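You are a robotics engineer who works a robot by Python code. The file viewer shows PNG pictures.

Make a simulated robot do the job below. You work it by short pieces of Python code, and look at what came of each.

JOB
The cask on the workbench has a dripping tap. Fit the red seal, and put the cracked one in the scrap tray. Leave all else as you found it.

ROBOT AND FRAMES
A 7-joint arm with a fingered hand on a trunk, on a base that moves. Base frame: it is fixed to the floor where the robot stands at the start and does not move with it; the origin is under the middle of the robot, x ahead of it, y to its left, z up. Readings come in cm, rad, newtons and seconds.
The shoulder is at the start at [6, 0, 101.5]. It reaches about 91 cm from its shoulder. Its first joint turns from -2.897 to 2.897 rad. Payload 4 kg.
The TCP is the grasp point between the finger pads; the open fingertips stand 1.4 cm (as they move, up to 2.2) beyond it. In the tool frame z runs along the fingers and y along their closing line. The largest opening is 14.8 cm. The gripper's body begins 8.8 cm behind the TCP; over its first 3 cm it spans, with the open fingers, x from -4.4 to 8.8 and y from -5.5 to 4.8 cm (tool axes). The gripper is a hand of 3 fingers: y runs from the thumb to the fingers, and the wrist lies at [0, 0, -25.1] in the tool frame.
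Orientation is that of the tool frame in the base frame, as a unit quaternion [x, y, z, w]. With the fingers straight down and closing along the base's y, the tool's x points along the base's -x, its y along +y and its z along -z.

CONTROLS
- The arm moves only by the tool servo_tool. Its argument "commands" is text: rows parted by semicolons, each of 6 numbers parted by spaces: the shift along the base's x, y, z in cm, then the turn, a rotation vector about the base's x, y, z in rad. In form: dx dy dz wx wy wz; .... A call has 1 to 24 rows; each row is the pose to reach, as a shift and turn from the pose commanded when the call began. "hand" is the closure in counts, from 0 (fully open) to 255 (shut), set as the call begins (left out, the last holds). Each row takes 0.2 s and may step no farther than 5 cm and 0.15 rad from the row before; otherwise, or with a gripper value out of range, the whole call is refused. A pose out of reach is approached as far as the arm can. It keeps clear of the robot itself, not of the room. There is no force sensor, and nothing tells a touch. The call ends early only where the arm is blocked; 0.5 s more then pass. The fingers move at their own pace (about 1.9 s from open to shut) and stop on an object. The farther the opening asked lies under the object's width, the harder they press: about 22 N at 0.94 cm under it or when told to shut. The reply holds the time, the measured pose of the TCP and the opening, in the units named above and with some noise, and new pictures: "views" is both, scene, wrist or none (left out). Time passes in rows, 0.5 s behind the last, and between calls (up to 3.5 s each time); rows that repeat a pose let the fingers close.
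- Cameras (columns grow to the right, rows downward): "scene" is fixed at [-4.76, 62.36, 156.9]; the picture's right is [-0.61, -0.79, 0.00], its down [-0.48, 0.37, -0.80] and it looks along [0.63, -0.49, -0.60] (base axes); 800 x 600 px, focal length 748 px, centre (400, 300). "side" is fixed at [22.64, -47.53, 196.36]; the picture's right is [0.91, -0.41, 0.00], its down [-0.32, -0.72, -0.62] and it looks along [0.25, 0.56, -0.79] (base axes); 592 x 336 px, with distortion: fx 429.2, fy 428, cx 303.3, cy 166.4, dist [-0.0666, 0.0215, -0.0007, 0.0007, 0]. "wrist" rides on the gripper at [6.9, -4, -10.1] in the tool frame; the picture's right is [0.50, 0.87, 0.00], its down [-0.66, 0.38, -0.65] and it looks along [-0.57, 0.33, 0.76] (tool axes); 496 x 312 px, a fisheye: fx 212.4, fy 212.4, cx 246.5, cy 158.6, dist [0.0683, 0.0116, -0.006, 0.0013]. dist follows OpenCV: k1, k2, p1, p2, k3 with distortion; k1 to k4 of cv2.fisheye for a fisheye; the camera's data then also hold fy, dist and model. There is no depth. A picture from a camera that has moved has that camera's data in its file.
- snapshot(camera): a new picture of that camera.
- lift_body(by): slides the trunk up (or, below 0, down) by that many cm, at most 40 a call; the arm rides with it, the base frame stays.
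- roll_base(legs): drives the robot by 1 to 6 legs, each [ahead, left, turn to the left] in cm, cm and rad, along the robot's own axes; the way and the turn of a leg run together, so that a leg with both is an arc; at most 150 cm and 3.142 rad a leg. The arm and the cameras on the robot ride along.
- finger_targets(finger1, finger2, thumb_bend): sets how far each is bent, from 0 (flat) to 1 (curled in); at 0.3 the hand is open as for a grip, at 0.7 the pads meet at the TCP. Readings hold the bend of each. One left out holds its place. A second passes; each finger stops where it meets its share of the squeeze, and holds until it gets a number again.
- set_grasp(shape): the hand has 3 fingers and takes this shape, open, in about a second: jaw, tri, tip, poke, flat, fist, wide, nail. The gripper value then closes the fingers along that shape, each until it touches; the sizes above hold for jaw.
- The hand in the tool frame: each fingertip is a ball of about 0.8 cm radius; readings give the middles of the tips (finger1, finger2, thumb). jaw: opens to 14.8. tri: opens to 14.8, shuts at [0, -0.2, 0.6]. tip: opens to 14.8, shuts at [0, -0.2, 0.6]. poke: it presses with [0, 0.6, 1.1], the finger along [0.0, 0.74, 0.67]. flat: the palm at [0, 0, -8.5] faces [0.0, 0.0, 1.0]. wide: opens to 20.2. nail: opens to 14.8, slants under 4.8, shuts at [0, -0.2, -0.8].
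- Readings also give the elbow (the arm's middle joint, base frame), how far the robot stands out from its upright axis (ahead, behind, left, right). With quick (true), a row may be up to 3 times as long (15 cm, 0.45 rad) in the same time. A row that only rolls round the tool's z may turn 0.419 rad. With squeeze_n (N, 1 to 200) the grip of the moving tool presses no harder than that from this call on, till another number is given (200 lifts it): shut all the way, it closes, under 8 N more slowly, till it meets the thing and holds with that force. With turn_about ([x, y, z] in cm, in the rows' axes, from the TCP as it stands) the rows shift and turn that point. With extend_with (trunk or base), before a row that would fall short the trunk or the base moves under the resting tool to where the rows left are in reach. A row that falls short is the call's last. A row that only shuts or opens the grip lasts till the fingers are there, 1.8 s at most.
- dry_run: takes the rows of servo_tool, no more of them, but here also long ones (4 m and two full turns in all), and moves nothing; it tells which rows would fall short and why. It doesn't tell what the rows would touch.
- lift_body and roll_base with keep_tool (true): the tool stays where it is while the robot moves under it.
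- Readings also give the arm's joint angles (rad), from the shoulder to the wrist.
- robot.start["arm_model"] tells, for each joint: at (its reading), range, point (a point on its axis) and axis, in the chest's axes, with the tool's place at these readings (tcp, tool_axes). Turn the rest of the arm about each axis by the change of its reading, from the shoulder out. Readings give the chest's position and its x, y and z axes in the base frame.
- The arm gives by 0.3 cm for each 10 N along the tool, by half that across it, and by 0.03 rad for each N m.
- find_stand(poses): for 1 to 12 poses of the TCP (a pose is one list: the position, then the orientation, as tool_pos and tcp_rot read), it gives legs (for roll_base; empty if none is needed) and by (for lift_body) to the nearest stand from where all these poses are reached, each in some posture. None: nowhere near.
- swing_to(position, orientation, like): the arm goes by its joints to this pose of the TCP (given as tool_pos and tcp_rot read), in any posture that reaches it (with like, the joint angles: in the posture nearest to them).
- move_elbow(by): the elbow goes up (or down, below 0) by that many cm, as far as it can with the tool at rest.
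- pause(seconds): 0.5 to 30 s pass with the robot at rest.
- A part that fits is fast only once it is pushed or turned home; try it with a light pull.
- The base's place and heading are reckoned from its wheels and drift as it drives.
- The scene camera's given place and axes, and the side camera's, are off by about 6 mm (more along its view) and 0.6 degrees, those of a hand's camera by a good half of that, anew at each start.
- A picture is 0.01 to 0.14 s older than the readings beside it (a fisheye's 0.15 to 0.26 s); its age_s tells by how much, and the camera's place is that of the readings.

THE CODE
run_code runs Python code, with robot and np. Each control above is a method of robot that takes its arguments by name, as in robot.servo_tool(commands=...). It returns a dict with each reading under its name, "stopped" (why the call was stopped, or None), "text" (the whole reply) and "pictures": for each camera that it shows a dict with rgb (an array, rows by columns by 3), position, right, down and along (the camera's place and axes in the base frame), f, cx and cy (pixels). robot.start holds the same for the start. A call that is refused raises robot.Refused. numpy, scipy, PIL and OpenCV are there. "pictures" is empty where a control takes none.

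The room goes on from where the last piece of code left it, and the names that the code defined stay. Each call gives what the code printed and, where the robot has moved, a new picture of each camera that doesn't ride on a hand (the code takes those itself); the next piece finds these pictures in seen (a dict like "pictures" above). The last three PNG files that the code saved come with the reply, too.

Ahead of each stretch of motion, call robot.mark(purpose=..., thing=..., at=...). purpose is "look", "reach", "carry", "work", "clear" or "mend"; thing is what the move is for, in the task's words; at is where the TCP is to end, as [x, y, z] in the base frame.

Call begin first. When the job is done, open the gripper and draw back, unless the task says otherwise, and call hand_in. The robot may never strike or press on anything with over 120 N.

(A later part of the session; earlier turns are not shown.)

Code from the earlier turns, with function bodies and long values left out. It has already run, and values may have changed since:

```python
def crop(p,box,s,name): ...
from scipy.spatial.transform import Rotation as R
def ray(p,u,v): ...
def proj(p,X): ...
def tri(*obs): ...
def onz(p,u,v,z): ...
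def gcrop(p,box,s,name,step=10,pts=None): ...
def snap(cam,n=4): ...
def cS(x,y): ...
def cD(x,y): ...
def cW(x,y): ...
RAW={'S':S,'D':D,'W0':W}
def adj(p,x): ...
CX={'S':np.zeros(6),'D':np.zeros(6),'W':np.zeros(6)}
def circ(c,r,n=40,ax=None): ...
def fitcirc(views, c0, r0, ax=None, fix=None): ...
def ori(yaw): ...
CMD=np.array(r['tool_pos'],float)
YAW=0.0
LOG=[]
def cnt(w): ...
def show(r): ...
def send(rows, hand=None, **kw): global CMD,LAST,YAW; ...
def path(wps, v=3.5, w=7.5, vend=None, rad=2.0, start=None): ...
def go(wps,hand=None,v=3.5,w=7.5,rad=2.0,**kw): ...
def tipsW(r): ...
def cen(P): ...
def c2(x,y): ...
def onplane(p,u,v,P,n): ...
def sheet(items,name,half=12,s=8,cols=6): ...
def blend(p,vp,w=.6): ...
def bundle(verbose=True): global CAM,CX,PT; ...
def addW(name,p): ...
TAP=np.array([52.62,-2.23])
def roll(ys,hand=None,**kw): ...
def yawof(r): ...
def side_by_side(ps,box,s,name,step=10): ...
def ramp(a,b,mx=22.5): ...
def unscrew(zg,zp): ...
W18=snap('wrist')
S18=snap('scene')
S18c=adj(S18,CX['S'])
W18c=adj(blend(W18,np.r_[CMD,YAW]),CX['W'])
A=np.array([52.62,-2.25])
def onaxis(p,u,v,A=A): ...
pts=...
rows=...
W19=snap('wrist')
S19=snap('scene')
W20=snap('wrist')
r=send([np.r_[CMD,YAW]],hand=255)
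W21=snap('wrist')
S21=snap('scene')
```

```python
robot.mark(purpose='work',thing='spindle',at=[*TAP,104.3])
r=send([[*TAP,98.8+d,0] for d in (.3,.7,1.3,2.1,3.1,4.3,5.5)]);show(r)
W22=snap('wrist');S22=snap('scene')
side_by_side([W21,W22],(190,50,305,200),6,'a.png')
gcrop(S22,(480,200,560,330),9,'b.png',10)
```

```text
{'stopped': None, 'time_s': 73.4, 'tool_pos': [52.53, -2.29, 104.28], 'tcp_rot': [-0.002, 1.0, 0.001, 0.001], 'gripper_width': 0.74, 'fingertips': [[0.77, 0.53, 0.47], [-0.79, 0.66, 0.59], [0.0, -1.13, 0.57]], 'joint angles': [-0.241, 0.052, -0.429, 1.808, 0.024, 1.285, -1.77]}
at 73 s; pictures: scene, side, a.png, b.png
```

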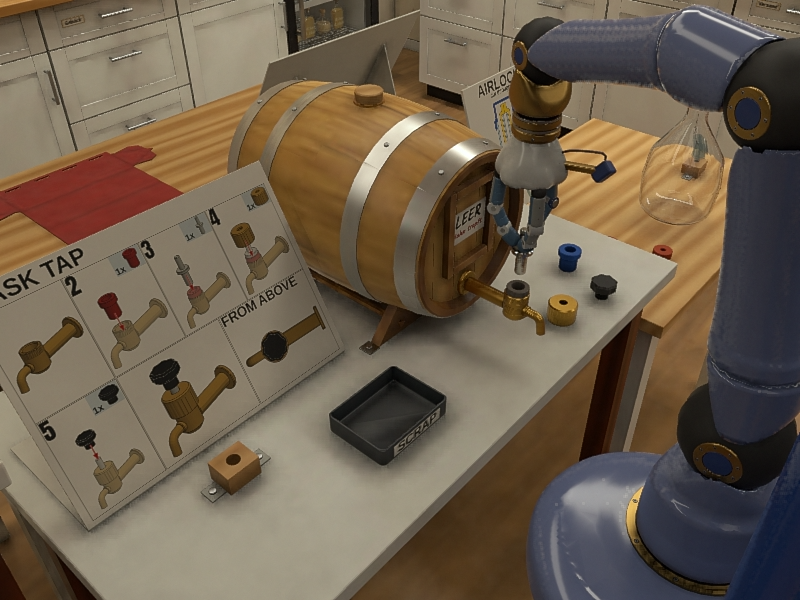

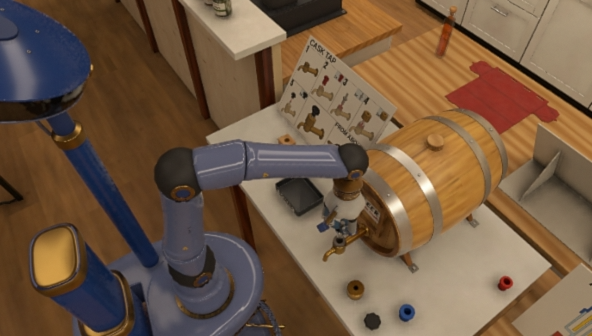

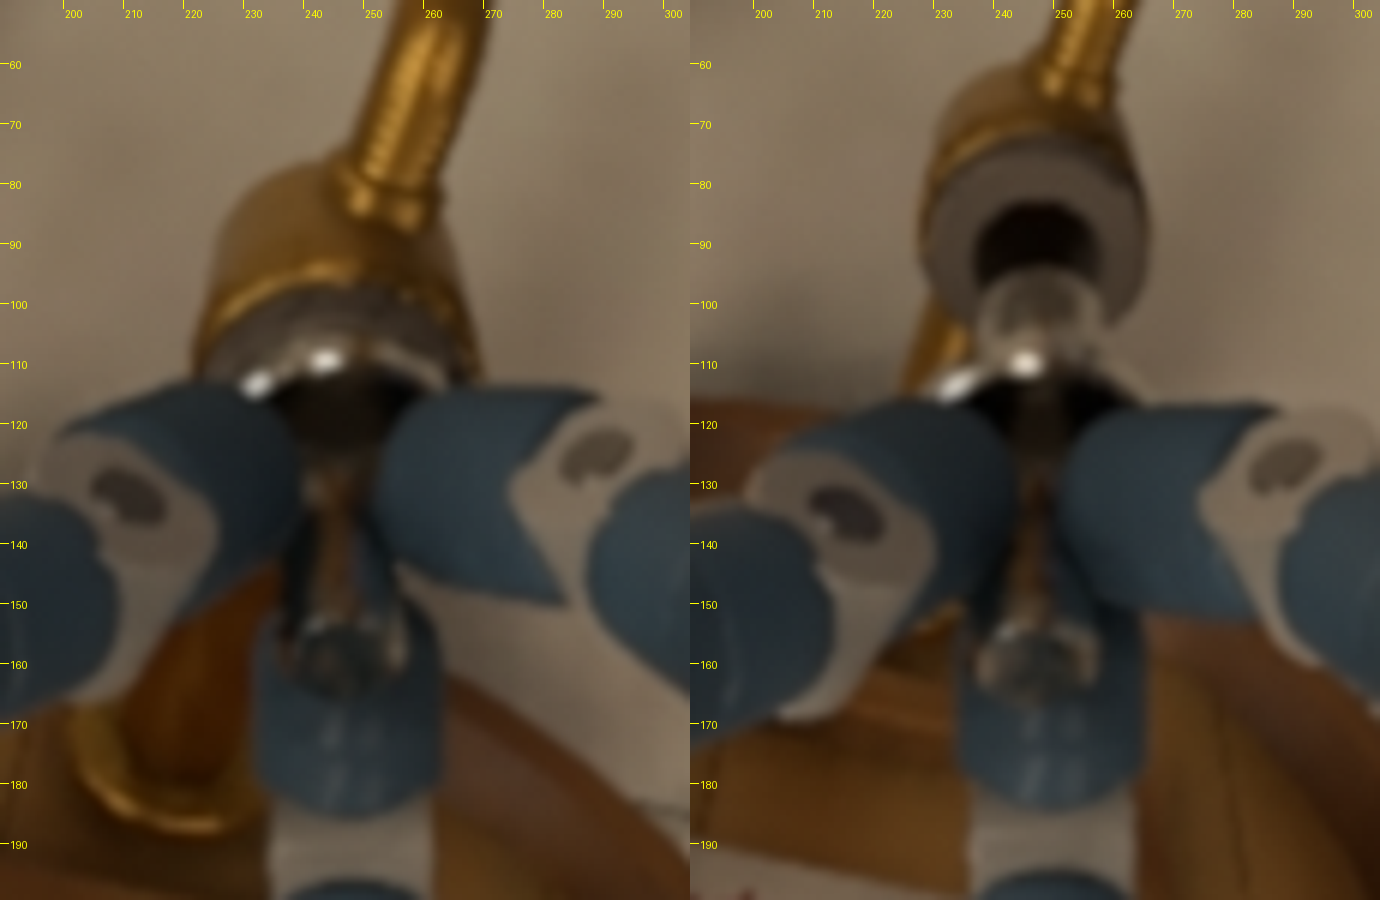

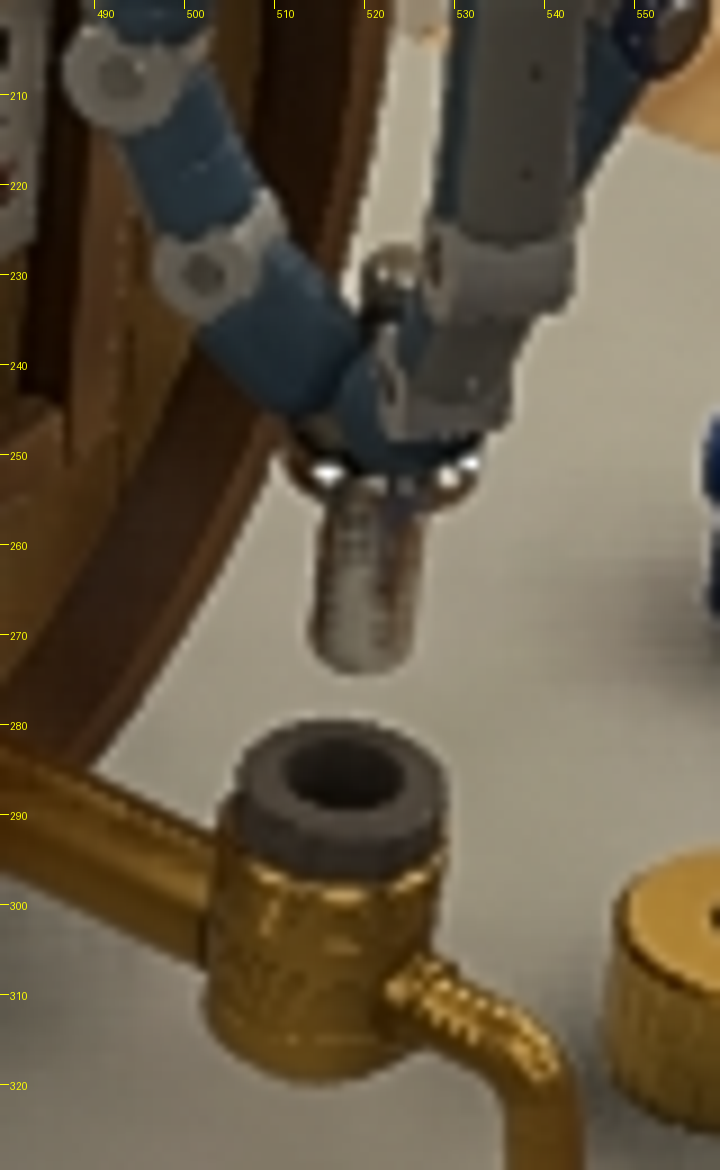

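```python
S22c=adj(S22,CX['S'])
print(onaxis(S22c,519.7,271),onaxis(S22c,517.6,285.4))
BL=np.array([55.72,42.03])
robot.mark(purpose='carry',thing='spindle',at=[*BL,90.9])
r=go([[49.5,12,104.3],[50.5,28,102],[*BL,98.5],[*BL,95.4]],v=4.2,rad=6)
W23=snap('wrist');S23=snap('scene')
addW('W23',W23)
gcrop(W23,(0,0,496,312),2.6,'a.png',20)
W23c=adj(RAW['W23'],CX['W']);S23c=adj(S23,CX['S'])
pts=np.vstack([circ([*BL,87.96],.95,16),circ([*BL,95.4-5.95],.8,16)])
gcrop(W23,(200,50,295,150),9,'b.png',10,proj(W23c,pts))
gcrop(S23,(190,400,280,505),9,'c.png',10,proj(S23c,pts))
```

```text
[52.5  -2.35 98.41] [52.56 -2.31 95.93]
{'stopped': None, 'time_s': 76.5, 'tool_pos': [55.67, 41.96, 95.13], 'tcp_rot': [-0.001, 1.0, 0.0, 0.0], 'gripper_width': 0.75, 'fingertips': [[0.77, 0.53, 0.47], [-0.78, 0.63, 0.6], [-0.01, -1.09, 0.52]], 'joint angles': [-0.794, 0.644, -0.061, 1.223, 0.038, 1.276, -0.84]}
W23 [ 0.06 -0.11 -0.26]
at 76 s; pictures: scene, side, a.png, b.png, c.png
```

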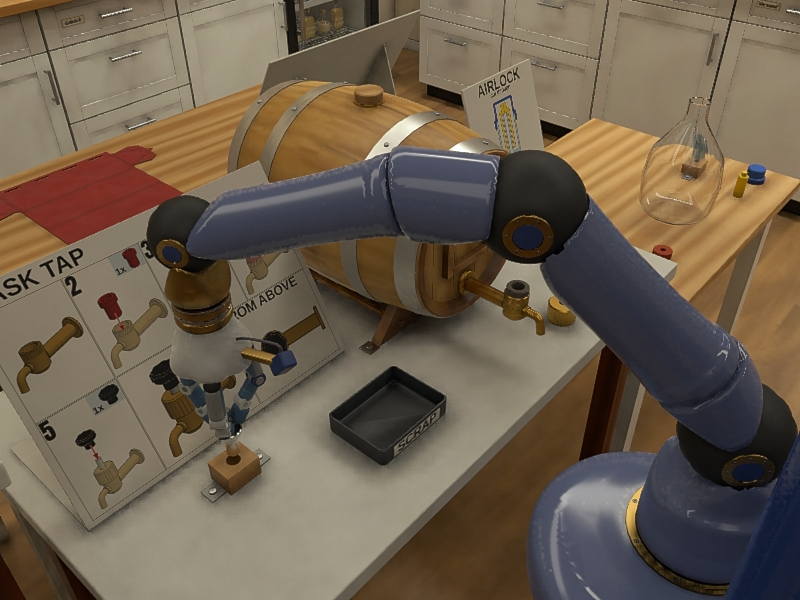

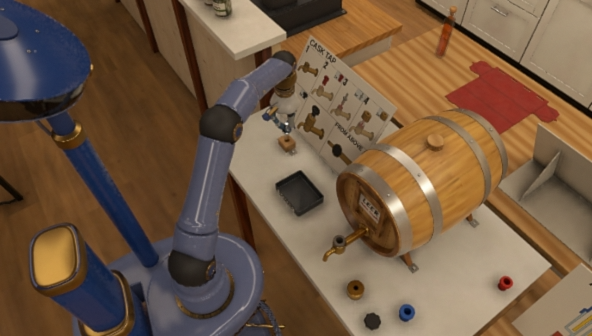

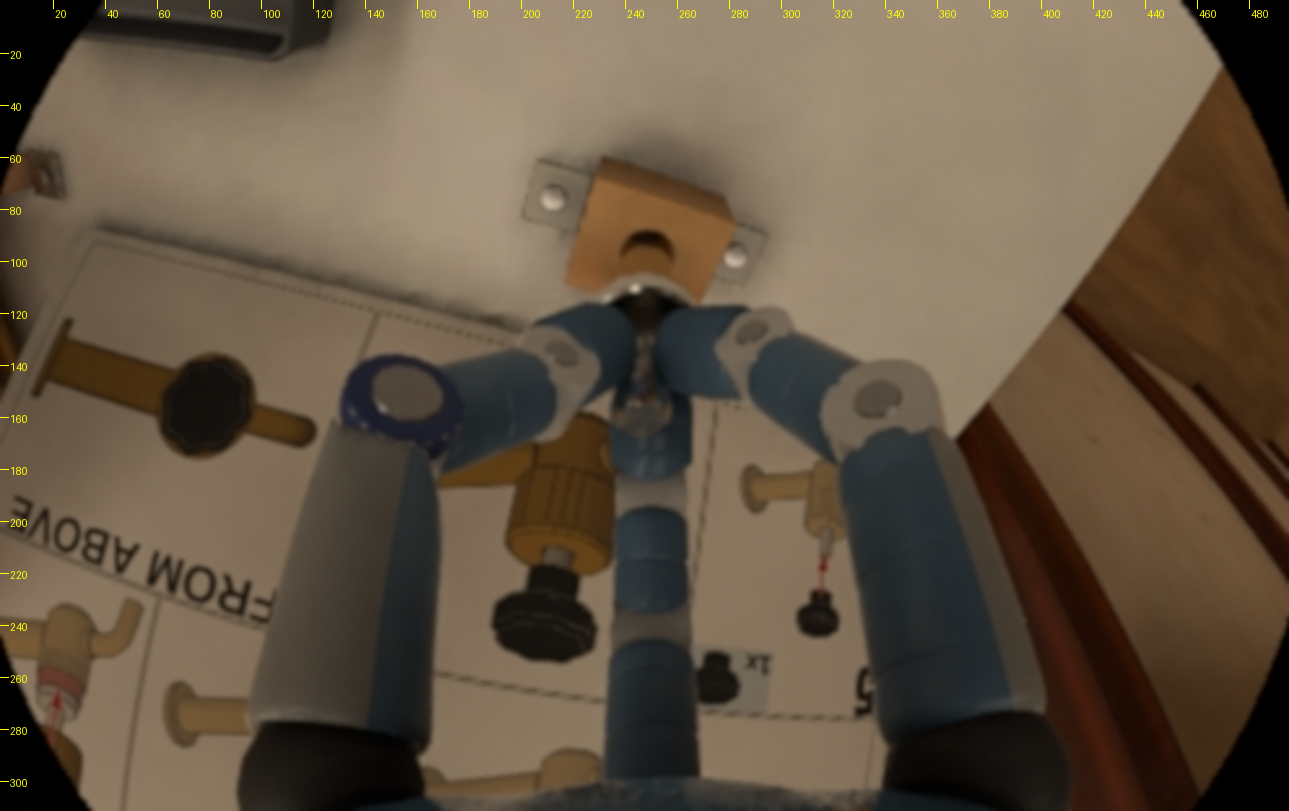

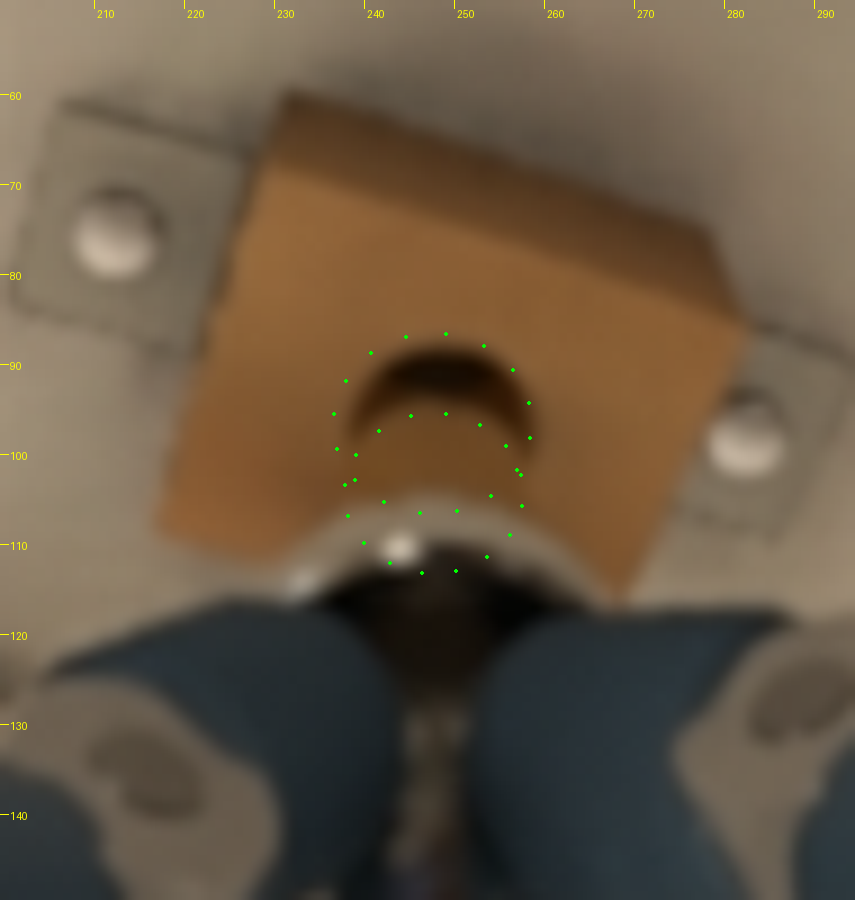

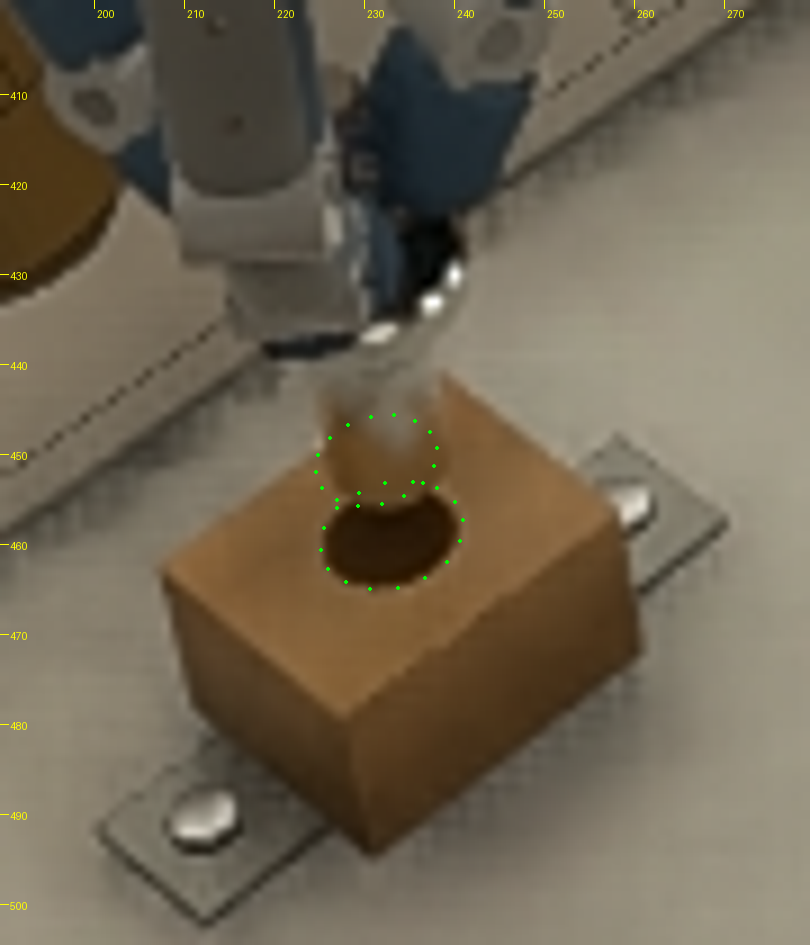

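```python
BL=np.array([55.81,42.08])
r=send([[*BL,z,0] for z in (94.8,94.2,93.7,93.2,92.6,92.0,91.5)]);show(r)
W24=snap('wrist');S24=snap('scene')
side_by_side([W23,W24],(200,60,295,190),7,'a.png')
side_by_side([S23,S24],(195,400,275,505),8,'b.png')
```

```text
{'stopped': None, 'time_s': 78.4, 'tool_pos': [55.75, 41.91, 91.55], 'tcp_rot': [-0.002, 1.0, 0.001, 0.0], 'gripper_width': 0.73, 'fingertips': [[0.77, 0.53, 0.47], [-0.78, 0.63, 0.6], [-0.01, -1.09, 0.52]], 'joint angles': [-0.791, 0.674, -0.054, 1.286, 0.038, 1.18, -0.841]}
at 78 s; pictures: scene, side, a.png, b.png
```

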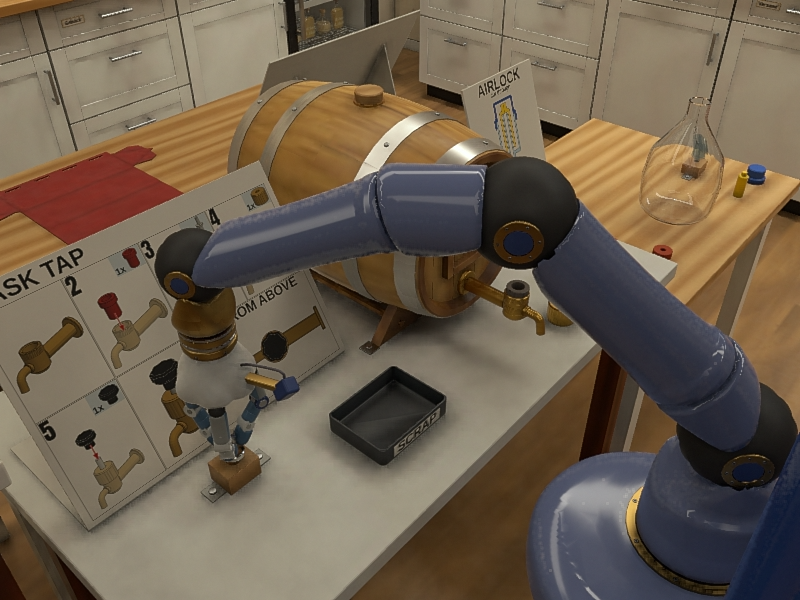

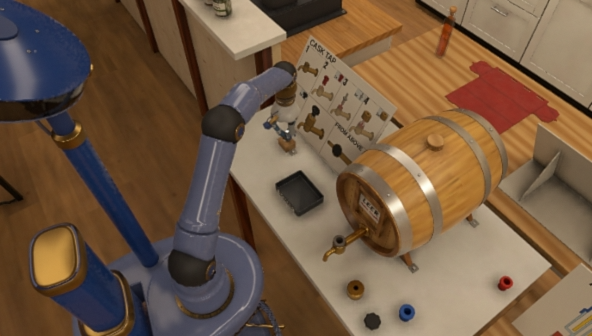

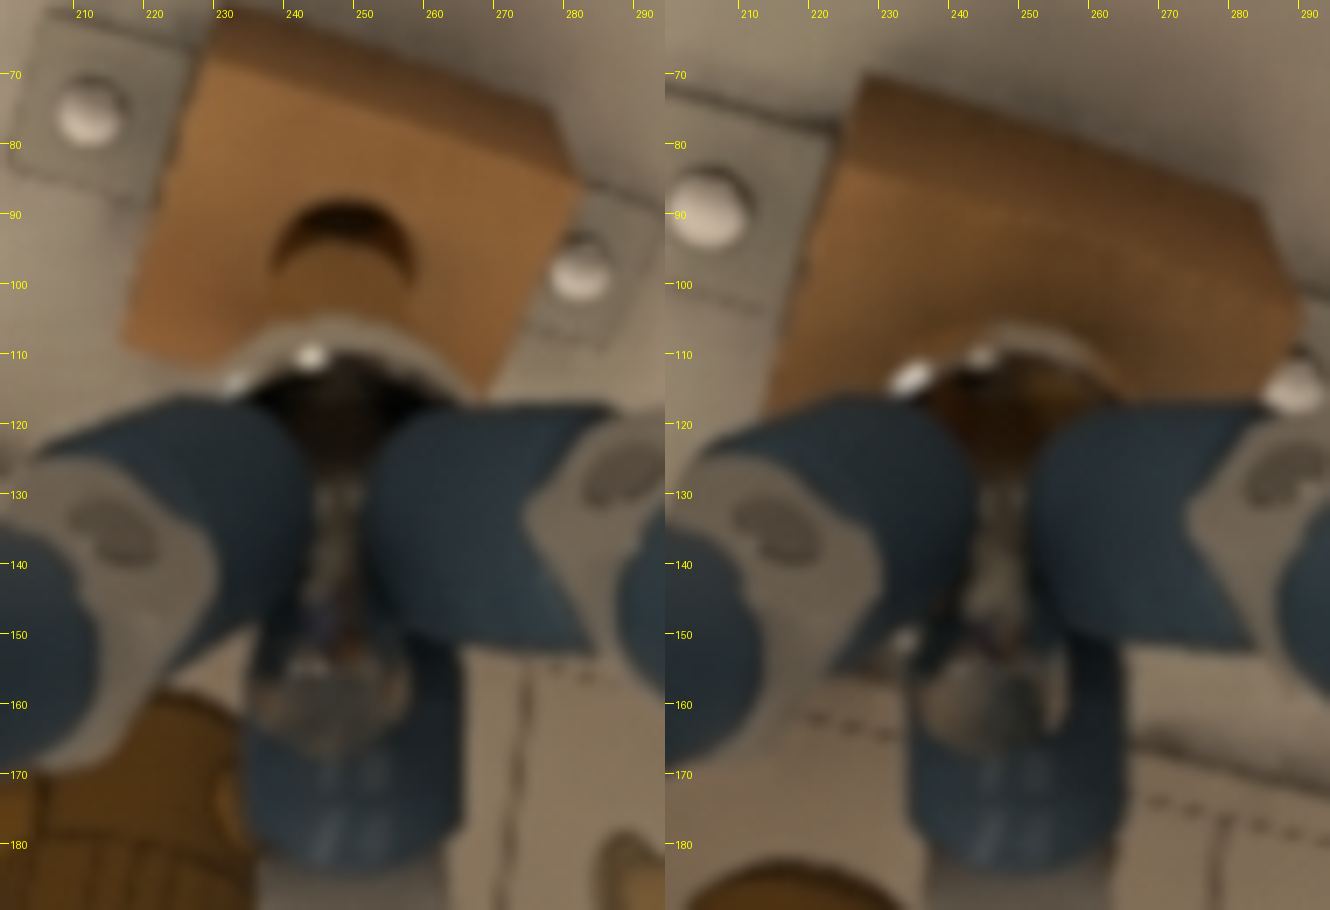

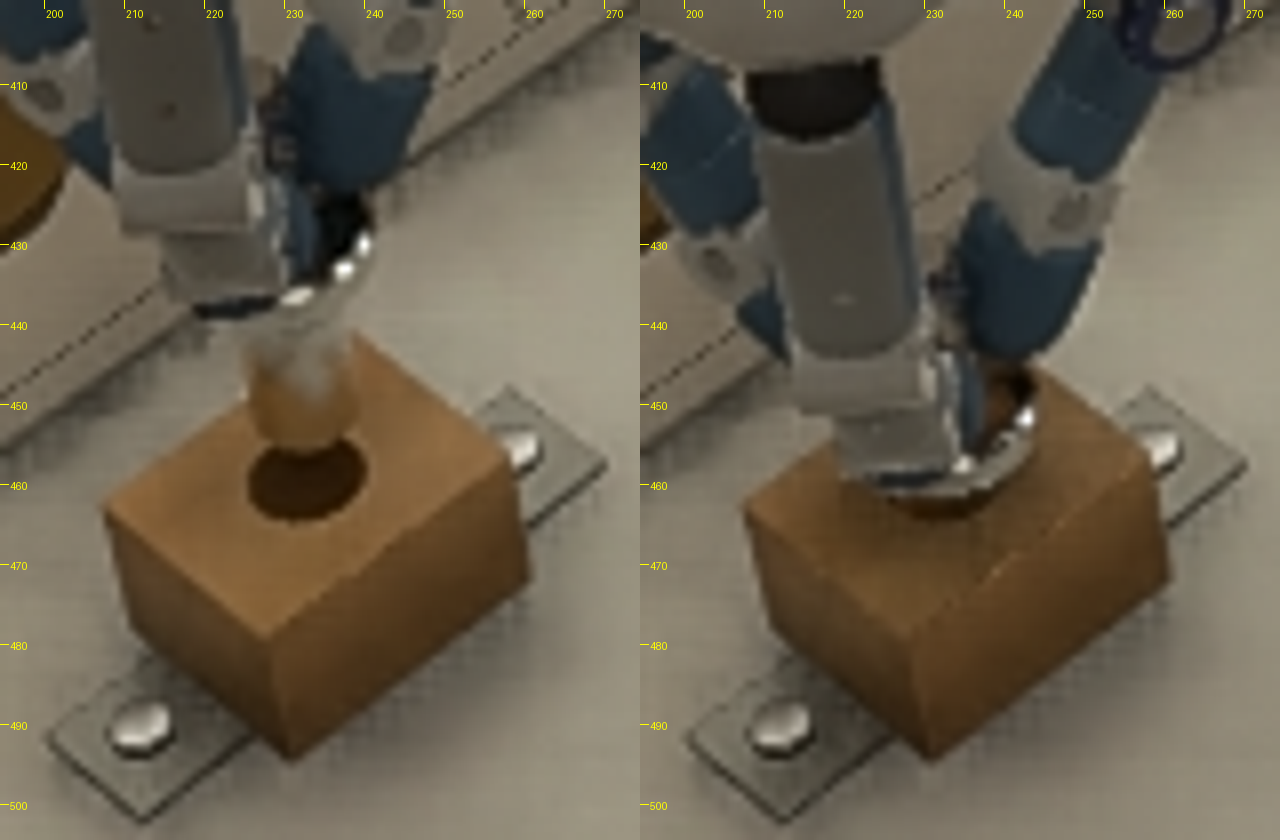

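```python
r=send([[*BL,91.0,0]]);show(r)
W25=snap('wrist')
robot.mark(purpose='clear',thing='spindle',at=[*BL,95])
r=send([[*BL,91.0,0],[*BL,92.2,0],[*BL,94.5,0]],hand=cnt(3.5));show(r)
W26=snap('wrist');S26=snap('scene');addW('W26',W26)
robot.mark(purpose='reach',thing='cracked seal',at=[*TAP,96.3])
r=go([[54.5,39,98],[50.5,28,100],[49.5,12,101],[*TAP,101],[*TAP,98.5]],hand=cnt(5.2),v=4.3,rad=5)
W27=snap('wrist');S27=snap('scene');addW('W27',W27)
side_by_side([W25,W26],(200,60,295,190),7,'a.png')
pts=np.vstack([circ([*TAP,95.95],1.62,24),circ([*TAP,95.95],.85,16)])
gcrop(W27,(190,60,305,190),8,'b.png',10,proj(adj(RAW['W27'],CX['W']),pts))
gcrop(S27,(195,400,275,505),8,'c.png',10)
```

```text
{'stopped': None, 'time_s': 79.1, 'tool_pos': [55.72, 42.09, 90.88], 'tcp_rot': [-0.001, 1.0, 0.001, 0.0], 'gripper_width': 0.75, 'fingertips': [[0.77, 0.53, 0.47], [-0.78, 0.63, 0.6], [-0.01, -1.09, 0.52]], 'joint angles': [-0.791, 0.682, -0.052, 1.29, 0.038, 1.169, -0.84]}
{'stopped': None, 'time_s': 81.2, 'tool_pos': [55.88, 42.08, 94.49], 'tcp_rot': [-0.001, 1.0, 0.001, 0.0], 'gripper_width': 3.53, 'fingertips': [[2.0, 1.26, 0.57], [-2.16, 1.3, 0.56], [-0.03, -2.53, 0.57]], 'joint angles': [-0.787, 0.651, -0.049, 1.23, 0.033, 1.258, -0.836]}
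W26 [ 0.05 -0.02 -0.02]
{'stopped': None, 'time_s': 84.2, 'tool_pos': [52.49, -2.31, 98.69], 'tcp_rot': [-0.001, 1.0, 0.002, 0.0], 'gripper_width': 5.31, 'fingertips': [[2.92, 1.69, 0.57], [-2.92, 1.77, 0.59], [-0.02, -3.42, 0.58]], 'joint angles': [-0.25, 0.098, -0.447, 1.937, 0.049, 1.119, -1.792]}
W27 [-0.07  0.05  0.12]
at 84 s; pictures: scene, side, a.png, b.png, c.png
```

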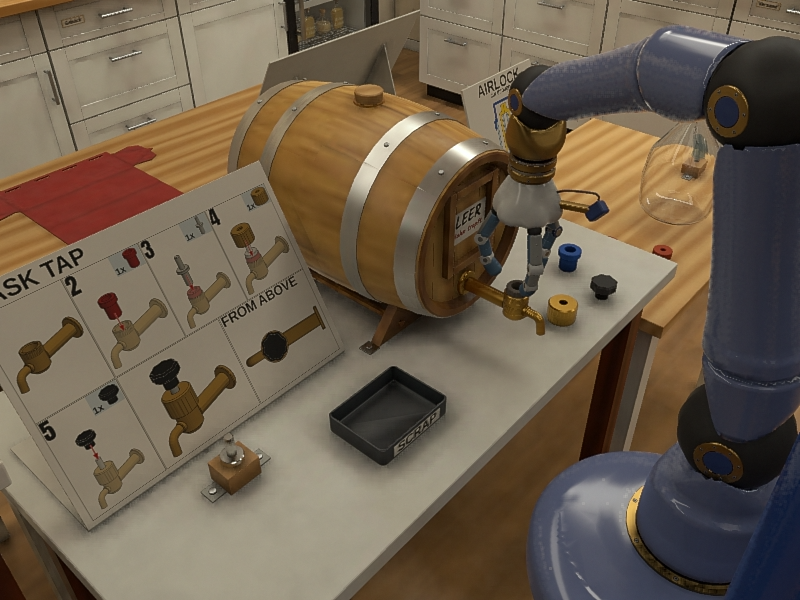

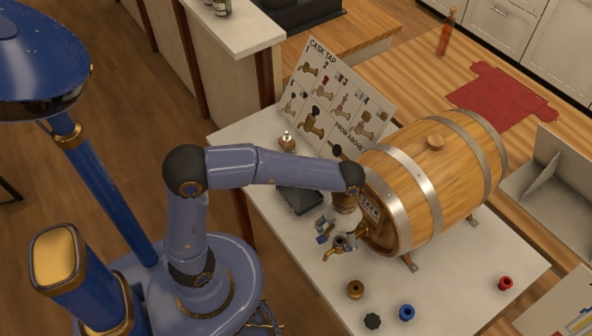

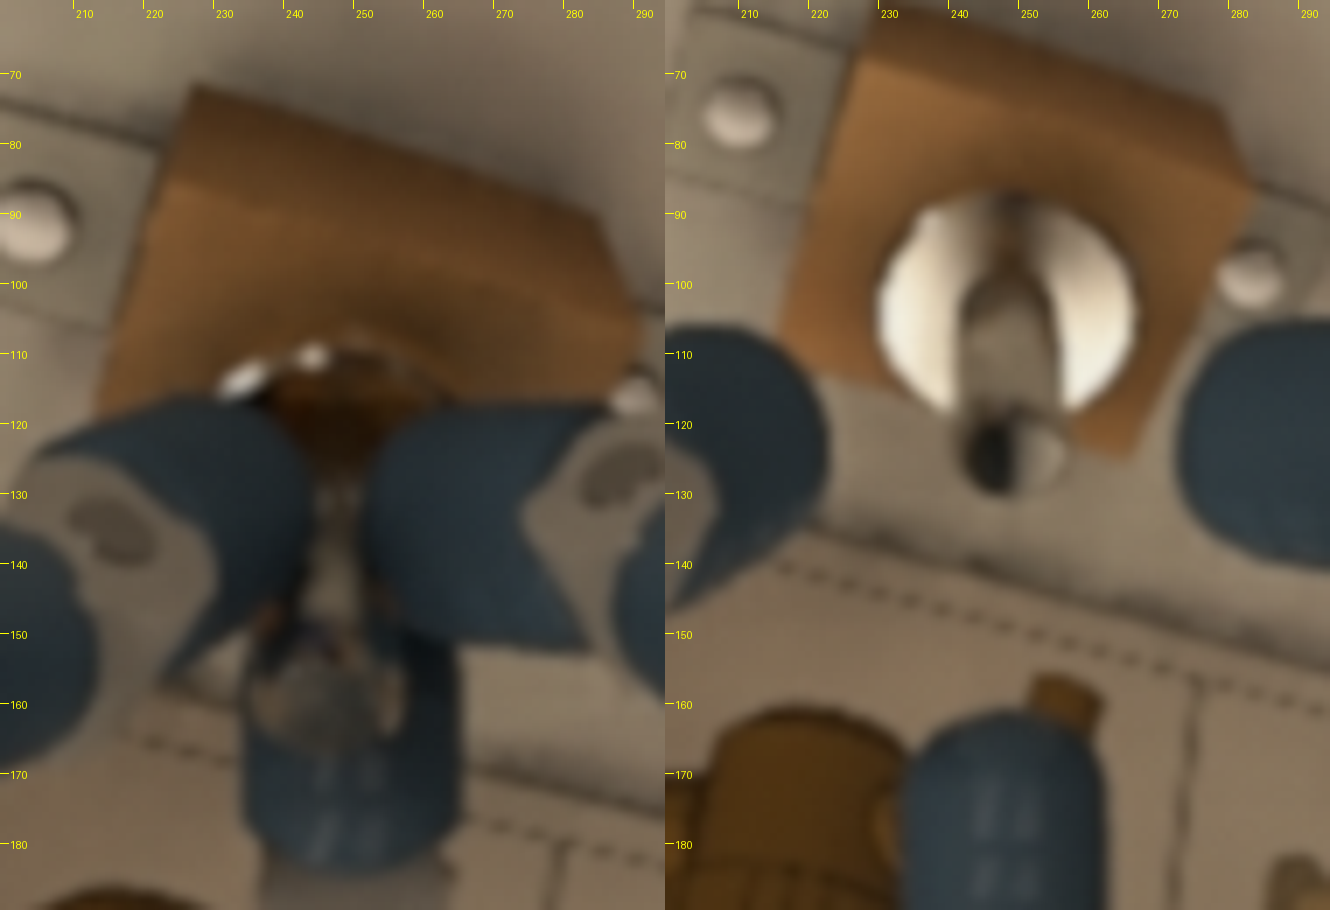

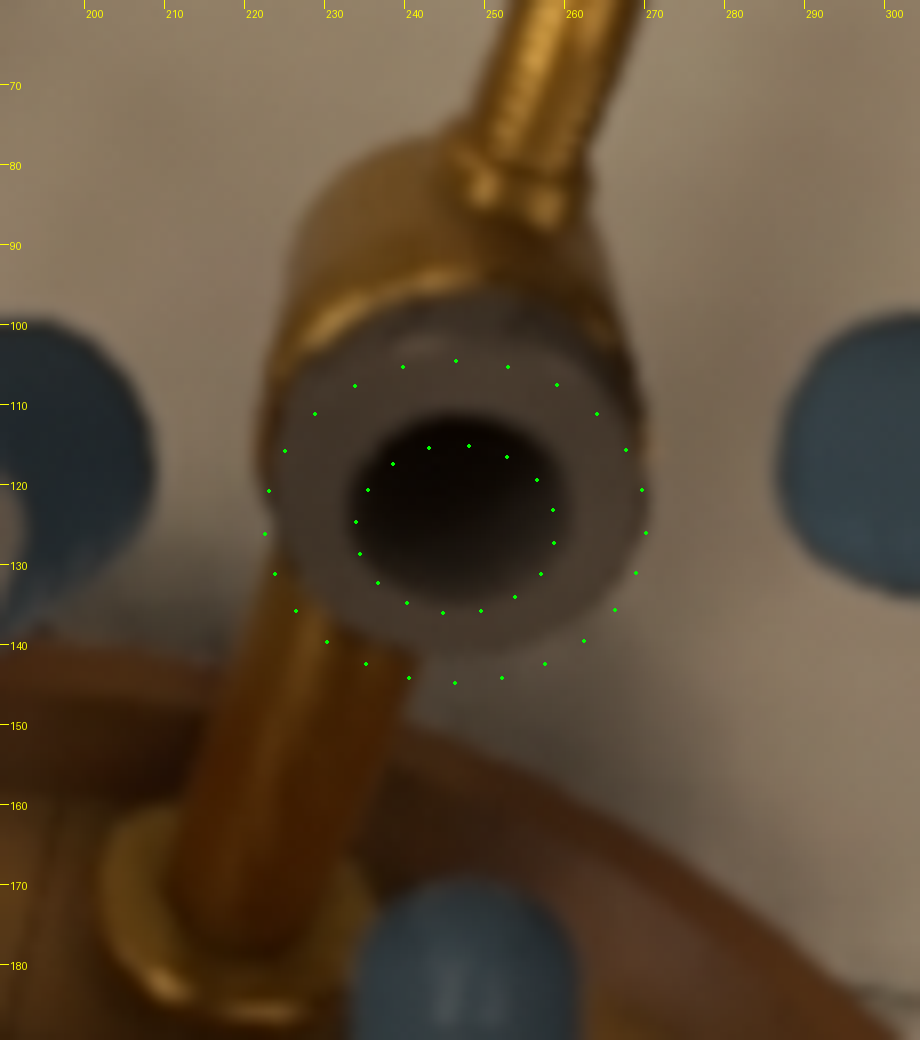

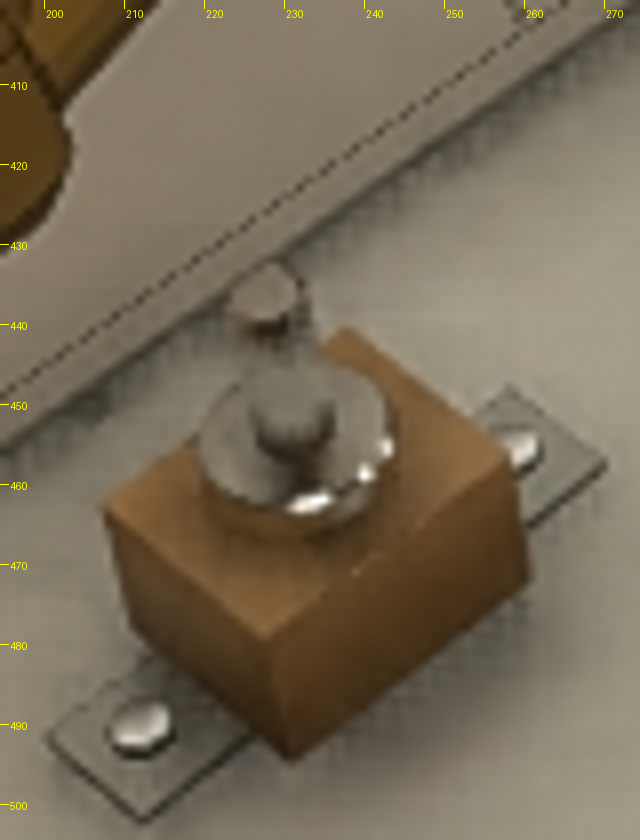

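```python
am=robot.start['arm_model']
def fk(r):
    q=np.array(r['joint angles'])-am['at'];p=np.array(am['tcp'],float);Rm=R.identity()
    for i in range(6,-1,-1):
        Ri=R.from_rotvec(np.array(am['axis'][i])/np.linalg.norm(am['axis'][i])*q[i]);p=Ri.apply(p-am['point'][i])+am['point'][i]
    return np.array(r['chest position'])+np.array(r['chest axes']).T@p
for c,y,q in LOG:
    print(c.round(2),y,(np.array(q['tool_pos'])-c).round(2),(fk(q)-c).round(2),q['chest position'],q['trunk travel left (down, up)'])
gcrop(W27,(0,0,496,312),2.6,'a.png',20,proj(adj(RAW['W27'],CX['W']),np.array([PT[k] for k in('blue','spout','red','block','cardK')])))
```

```text
[ 52.4   -2.35 105.  ] 0.0 [-0.15 -0.13 -0.03] [-0.05 -0.07 -0.01] [9.76, 4.02, 101.49] [-45.0, 14.0]
[ 52.43  -2.3  100.6 ] 0.0 [-0.01  0.04 -0.01] [-0.05 -0.04 -0.03] [9.81, 4.0, 101.5] [-45.0, 14.0]
[ 52.43  -2.3  100.6 ] 0.0 [ 0.03 -0.01 -0.06] [ 0.01 -0.06 -0.04] [9.82, 3.99, 101.5] [-45.0, 14.0]
[ 52.43  -2.3  105.  ] 0.0 [ 0.02 -0.06 -0.08] [ 0.05  0.   -0.01] [9.8, 4.0, 101.5] [-45.0, 14.0]
[ 52.  -22.5  87.6] 0.0 [ 0.06 -0.16 -0.12] [ 0.1  -0.08 -0.06] [9.81, 4.0, 101.5] [-45.0, 14.0]
[ 52.  -22.4  90.6] 0.0 [ 0.07 -0.04 -0.16] [ 0.02 -0.11 -0.03] [9.82, 3.99, 101.5] [-45.0, 14.0]
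[ 52.41  -2.28 100.5 ] -125.0 [ 0.08 -0.01 -0.19] [ 0.09 -0.06 -0.22] [9.82, 4.01, 101.5] [-45.0, 14.0]
[52.62 -2.23 96.3 ] -125.0 [ 0.17 -0.02  0.02] [ 0.1   0.01 -0.04] [9.81, 4.0, 101.45] [-45.0, 14.0]
[52.62 -2.23 96.3 ] -125.0 [-0.01  0.07 -0.15] [ 0.05 -0.05 -0.09] [9.81, 4.01, 101.45] [-45.0, 14.0]
[52.62 -2.23 96.3 ] 60.0 [-0.07 -0.11 -0.06] [ 0.   -0.   -0.02] [9.81, 4.01, 101.45] [-45.0, 14.0]
[52.62 -2.23 96.3 ] -125.0 [ 0.12 -0.13 -0.01] [ 0.18 -0.1   0.06] [9.82, 4.01, 101.5] [-45.0, 14.0]
[52.62 -2.23 96.3 ] -125.0 [ 0.07 -0.07  0.01] [ 0.12 -0.02 -0.01] [9.82, 4.01, 101.49] [-45.0, 14.0]
[52.62 -2.23 96.3 ] 60.0 [-0.04 -0.06  0.01] [0.05 0.01 0.14] [9.78, 4.02, 101.5] [-45.0, 14.0]
[52.62 -2.23 96.8 ] 60.0 [-0.05 -0.04 -0.42] [ 0.02 -0.03 -0.31] [9.84, 4.01, 101.48] [-45.0, 14.0]
[52.62 -2.23 96.5 ] 60.0 [-0.02 -0.09  0.12] [ 0.1  -0.04  0.17] [9.81, 4.01, 101.52] [-45.0, 14.0]
[52.62 -2.23 96.5 ] -125.0 [ 0.1  -0.12  0.07] [ 0.08 -0.08  0.04] [9.81, 4.0, 101.53] [-45.0, 14.0]
[52.62 -2.23 96.5 ] -125.0 [ 0.11 -0.09  0.02] [ 0.1  -0.04  0.03] [9.82, 4.0, 101.53] [-45.0, 14.0]
[52.62 -2.23 96.75] 60.0 [-0.02 -0.08 -0.3 ] [ 0.01 -0.06 -0.13] [9.83, 4.0, 101.53] [-45.0, 14.0]
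[52.62 -2.23 97.1 ] 60.0 [-0.13 -0.09 -0.44] [ 0.02 -0.05 -0.42] [9.85, 4.0, 101.52] [-45.0, 14.0]
[52.62 -2.23 96.6 ] 60.0 [-0.1  -0.09  0.07] [ 0.08 -0.08  0.14] [9.81, 4.0, 101.55] [-45.0, 14.0]
[52.62 -2.23 96.6 ] -125.0 [ 0.01 -0.24 -0.14] [ 0.14 -0.11 -0.  ] [9.81, 4.0, 101.45] [-45.0, 14.0]
[52.62 -2.23 96.6 ] -125.0 [ 0.   -0.24 -0.19] [-0.03 -0.25 -0.03] [9.73, 3.92, 101.48] [-45.0, 14.0]
[52.62 -2.23 97.1 ] 60.0 [ 0.08 -0.01 -0.48] [-0.06 -0.06 -0.38] [9.76, 3.93, 101.49] [-45.0, 14.0]
[52.62 -2.23 96.7 ] 60.0 [ 0.13 -0.04 -0.05] [-0.1  -0.11 -0.15] [9.64, 4.0, 101.39] [-45.0, 14.0]
[52.62 -2.23 96.7 ] -138.0 [ 0.1  -0.01 -0.13] [-0.09  0.01 -0.25] [9.64, 4.0, 101.34] [-45.0, 14.0]
[52.62 -2.23 96.7 ] -138.0 [ 0.    0.05 -0.11] [-0.11  0.09 -0.08] [9.74, 4.05, 101.51] [-45.0, 14.0]
[52.62 -2.23 97.2 ] 64.0 [ 0.08 -0.06 -0.41] [ 0.06 -0.15 -0.33] [9.81, 3.93, 101.52] [-45.0, 14.0]
[52.62 -2.23 96.8 ] 64.0 [ 0.1  -0.06 -0.01] [ 0.1  -0.15 -0.  ] [9.81, 3.99, 101.45] [-45.0, 14.0]
[52.62 -2.23 96.8 ] -138.0 [-0.02 -0.09 -0.05] [ 0.01 -0.1  -0.03] [9.8, 3.99, 101.48] [-45.0, 14.0]
[52.62 -2.23 96.8 ] -138.0 [-0.17 -0.04 -0.09] [ 0.01  0.05 -0.09] [9.78, 4.02, 101.48] [-45.0, 14.0]
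[52.62 -2.23 97.3 ] 64.0 [ 0.11 -0.14 -0.14] [ 0.18 -0.17 -0.13] [9.82, 4.0, 101.48] [-45.0, 14.0]
[ 52.62  -2.23 103.2 ] 64.0 [-0.14 -0.11  0.03] [ 0.08 -0.15 -0.05] [9.82, 3.99, 101.48] [-45.0, 14.0]
[ 52.5 -13.   87.3] 0.0 [ 0.07  0.   -0.1 ] [ 0.02 -0.13 -0.09] [9.79, 4.01, 101.4] [-45.0, 14.0]
[ 52.5 -13.   90.6] 0.0 [-0.22 -0.2  -0.14] [-0.09 -0.15 -0.18] [9.76, 4.01, 101.44] [-45.0, 14.0]
[52.62 -2.23 98.8 ] 0.0 [-0.16  0.11 -0.16] [-0.07  0.13 -0.19] [9.74, 4.01, 101.44] [-45.0, 14.0]
[52.62 -2.23 98.8 ] 0.0 [-0.15  0.1  -0.15] [-0.14  0.1  -0.25] [9.75, 4.01, 101.44] [-45.0, 14.0]
[ 52.62  -2.23 104.3 ] 0.0 [-0.09 -0.06 -0.02] [-0.09 -0.08 -0.03] [9.73, 4.01, 101.44] [-45.0, 14.0]
[55.72 42.03 95.4 ] 0.0 [-0.05 -0.07 -0.27] [ 0.05 -0.12 -0.17] [9.75, 4.03, 101.47] [-45.0, 14.0]
[55.81 42.08 91.5 ] 0.0 [-0.06 -0.17  0.05] [-0.   -0.03  0.07] [9.75, 4.04, 101.47] [-45.0, 14.0]
[55.81 42.08 91.  ] 0.0 [-0.09  0.01 -0.12] [-0.03  0.05  0.01] [9.74, 4.03, 101.47] [-45.0, 14.0]
[55.81 42.08 94.5 ] 0.0 [ 0.07  0.   -0.01] [ 0.06 -0.01  0.11] [9.76, 4.03, 101.47] [-45.0, 14.0]
[52.62 -2.23 98.5 ] 0.0 [-0.13 -0.08  0.19] [-0.22 -0.17  0.26] [9.71, 3.84, 101.53] [-45.0, 14.0]
at 84 s; pictures: a.png
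```

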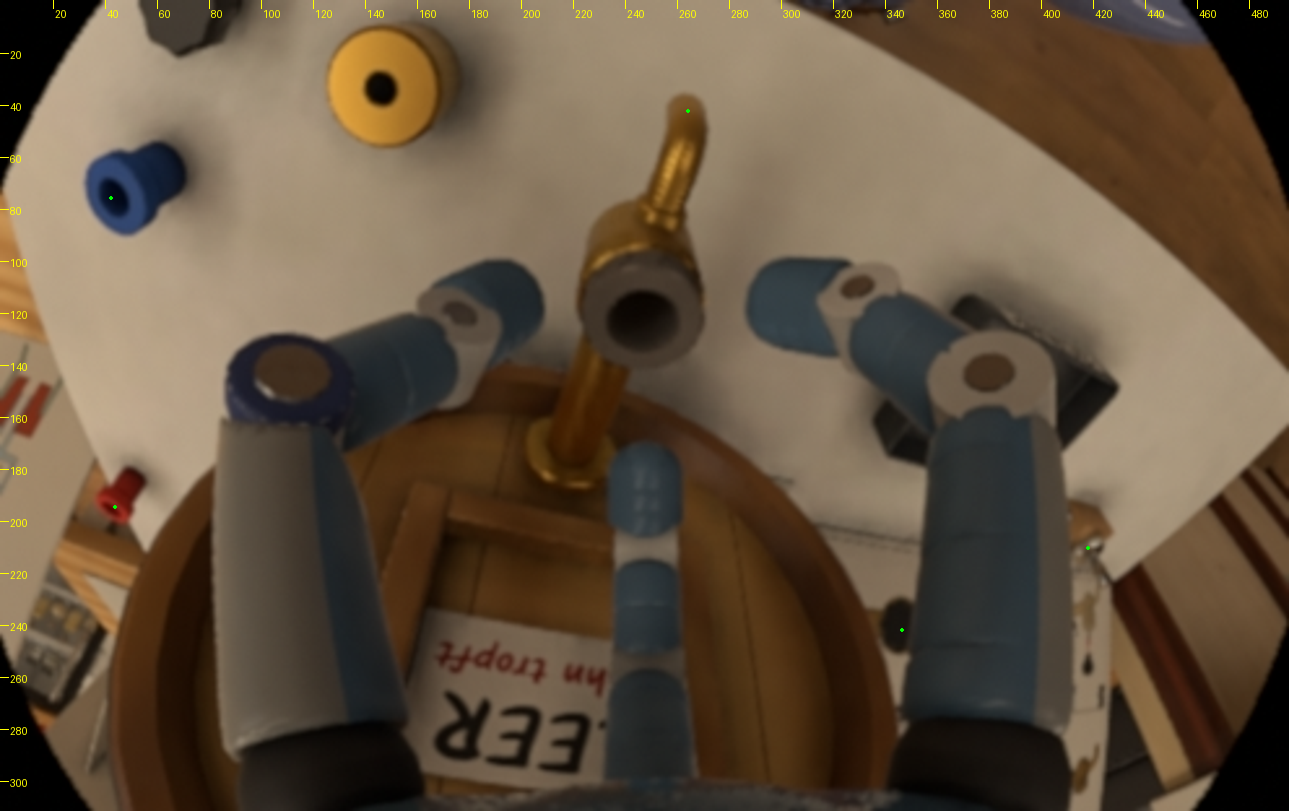

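```python
r=send([[*TAP,97.3,0],[*TAP,96.25,0]]);show(r);print(fk(r))
W28=snap('wrist');S28=snap('scene');addW('W28',W28)
pts=np.vstack([circ([*TAP,95.95],1.62,24),circ([*TAP,95.95],.92,16)])
gcrop(W28,(170,70,325,210),7,'a.png',10,proj(adj(RAW['W28'],CX['W']),pts))
gcrop(S28,(470,245,560,330),11,'b.png',10,proj(adj(S28,CX['S']),tipsW(r)))
```

```text
{'stopped': None, 'time_s': 84.9, 'tool_pos': [52.6, -2.29, 96.13], 'tcp_rot': [-0.002, 1.0, 0.001, 0.0], 'gripper_width': 5.31, 'fingertips': [[2.92, 1.69, 0.57], [-2.92, 1.77, 0.59], [-0.02, -3.42, 0.58]], 'joint angles': [-0.239, 0.131, -0.443, 1.984, 0.066, 1.04, -1.808]}
[52.53643436 -2.48531706 96.20080228]
W28 [-0.03  0.11 -0.17]
at 85 s; pictures: scene, side, a.png, b.png
```

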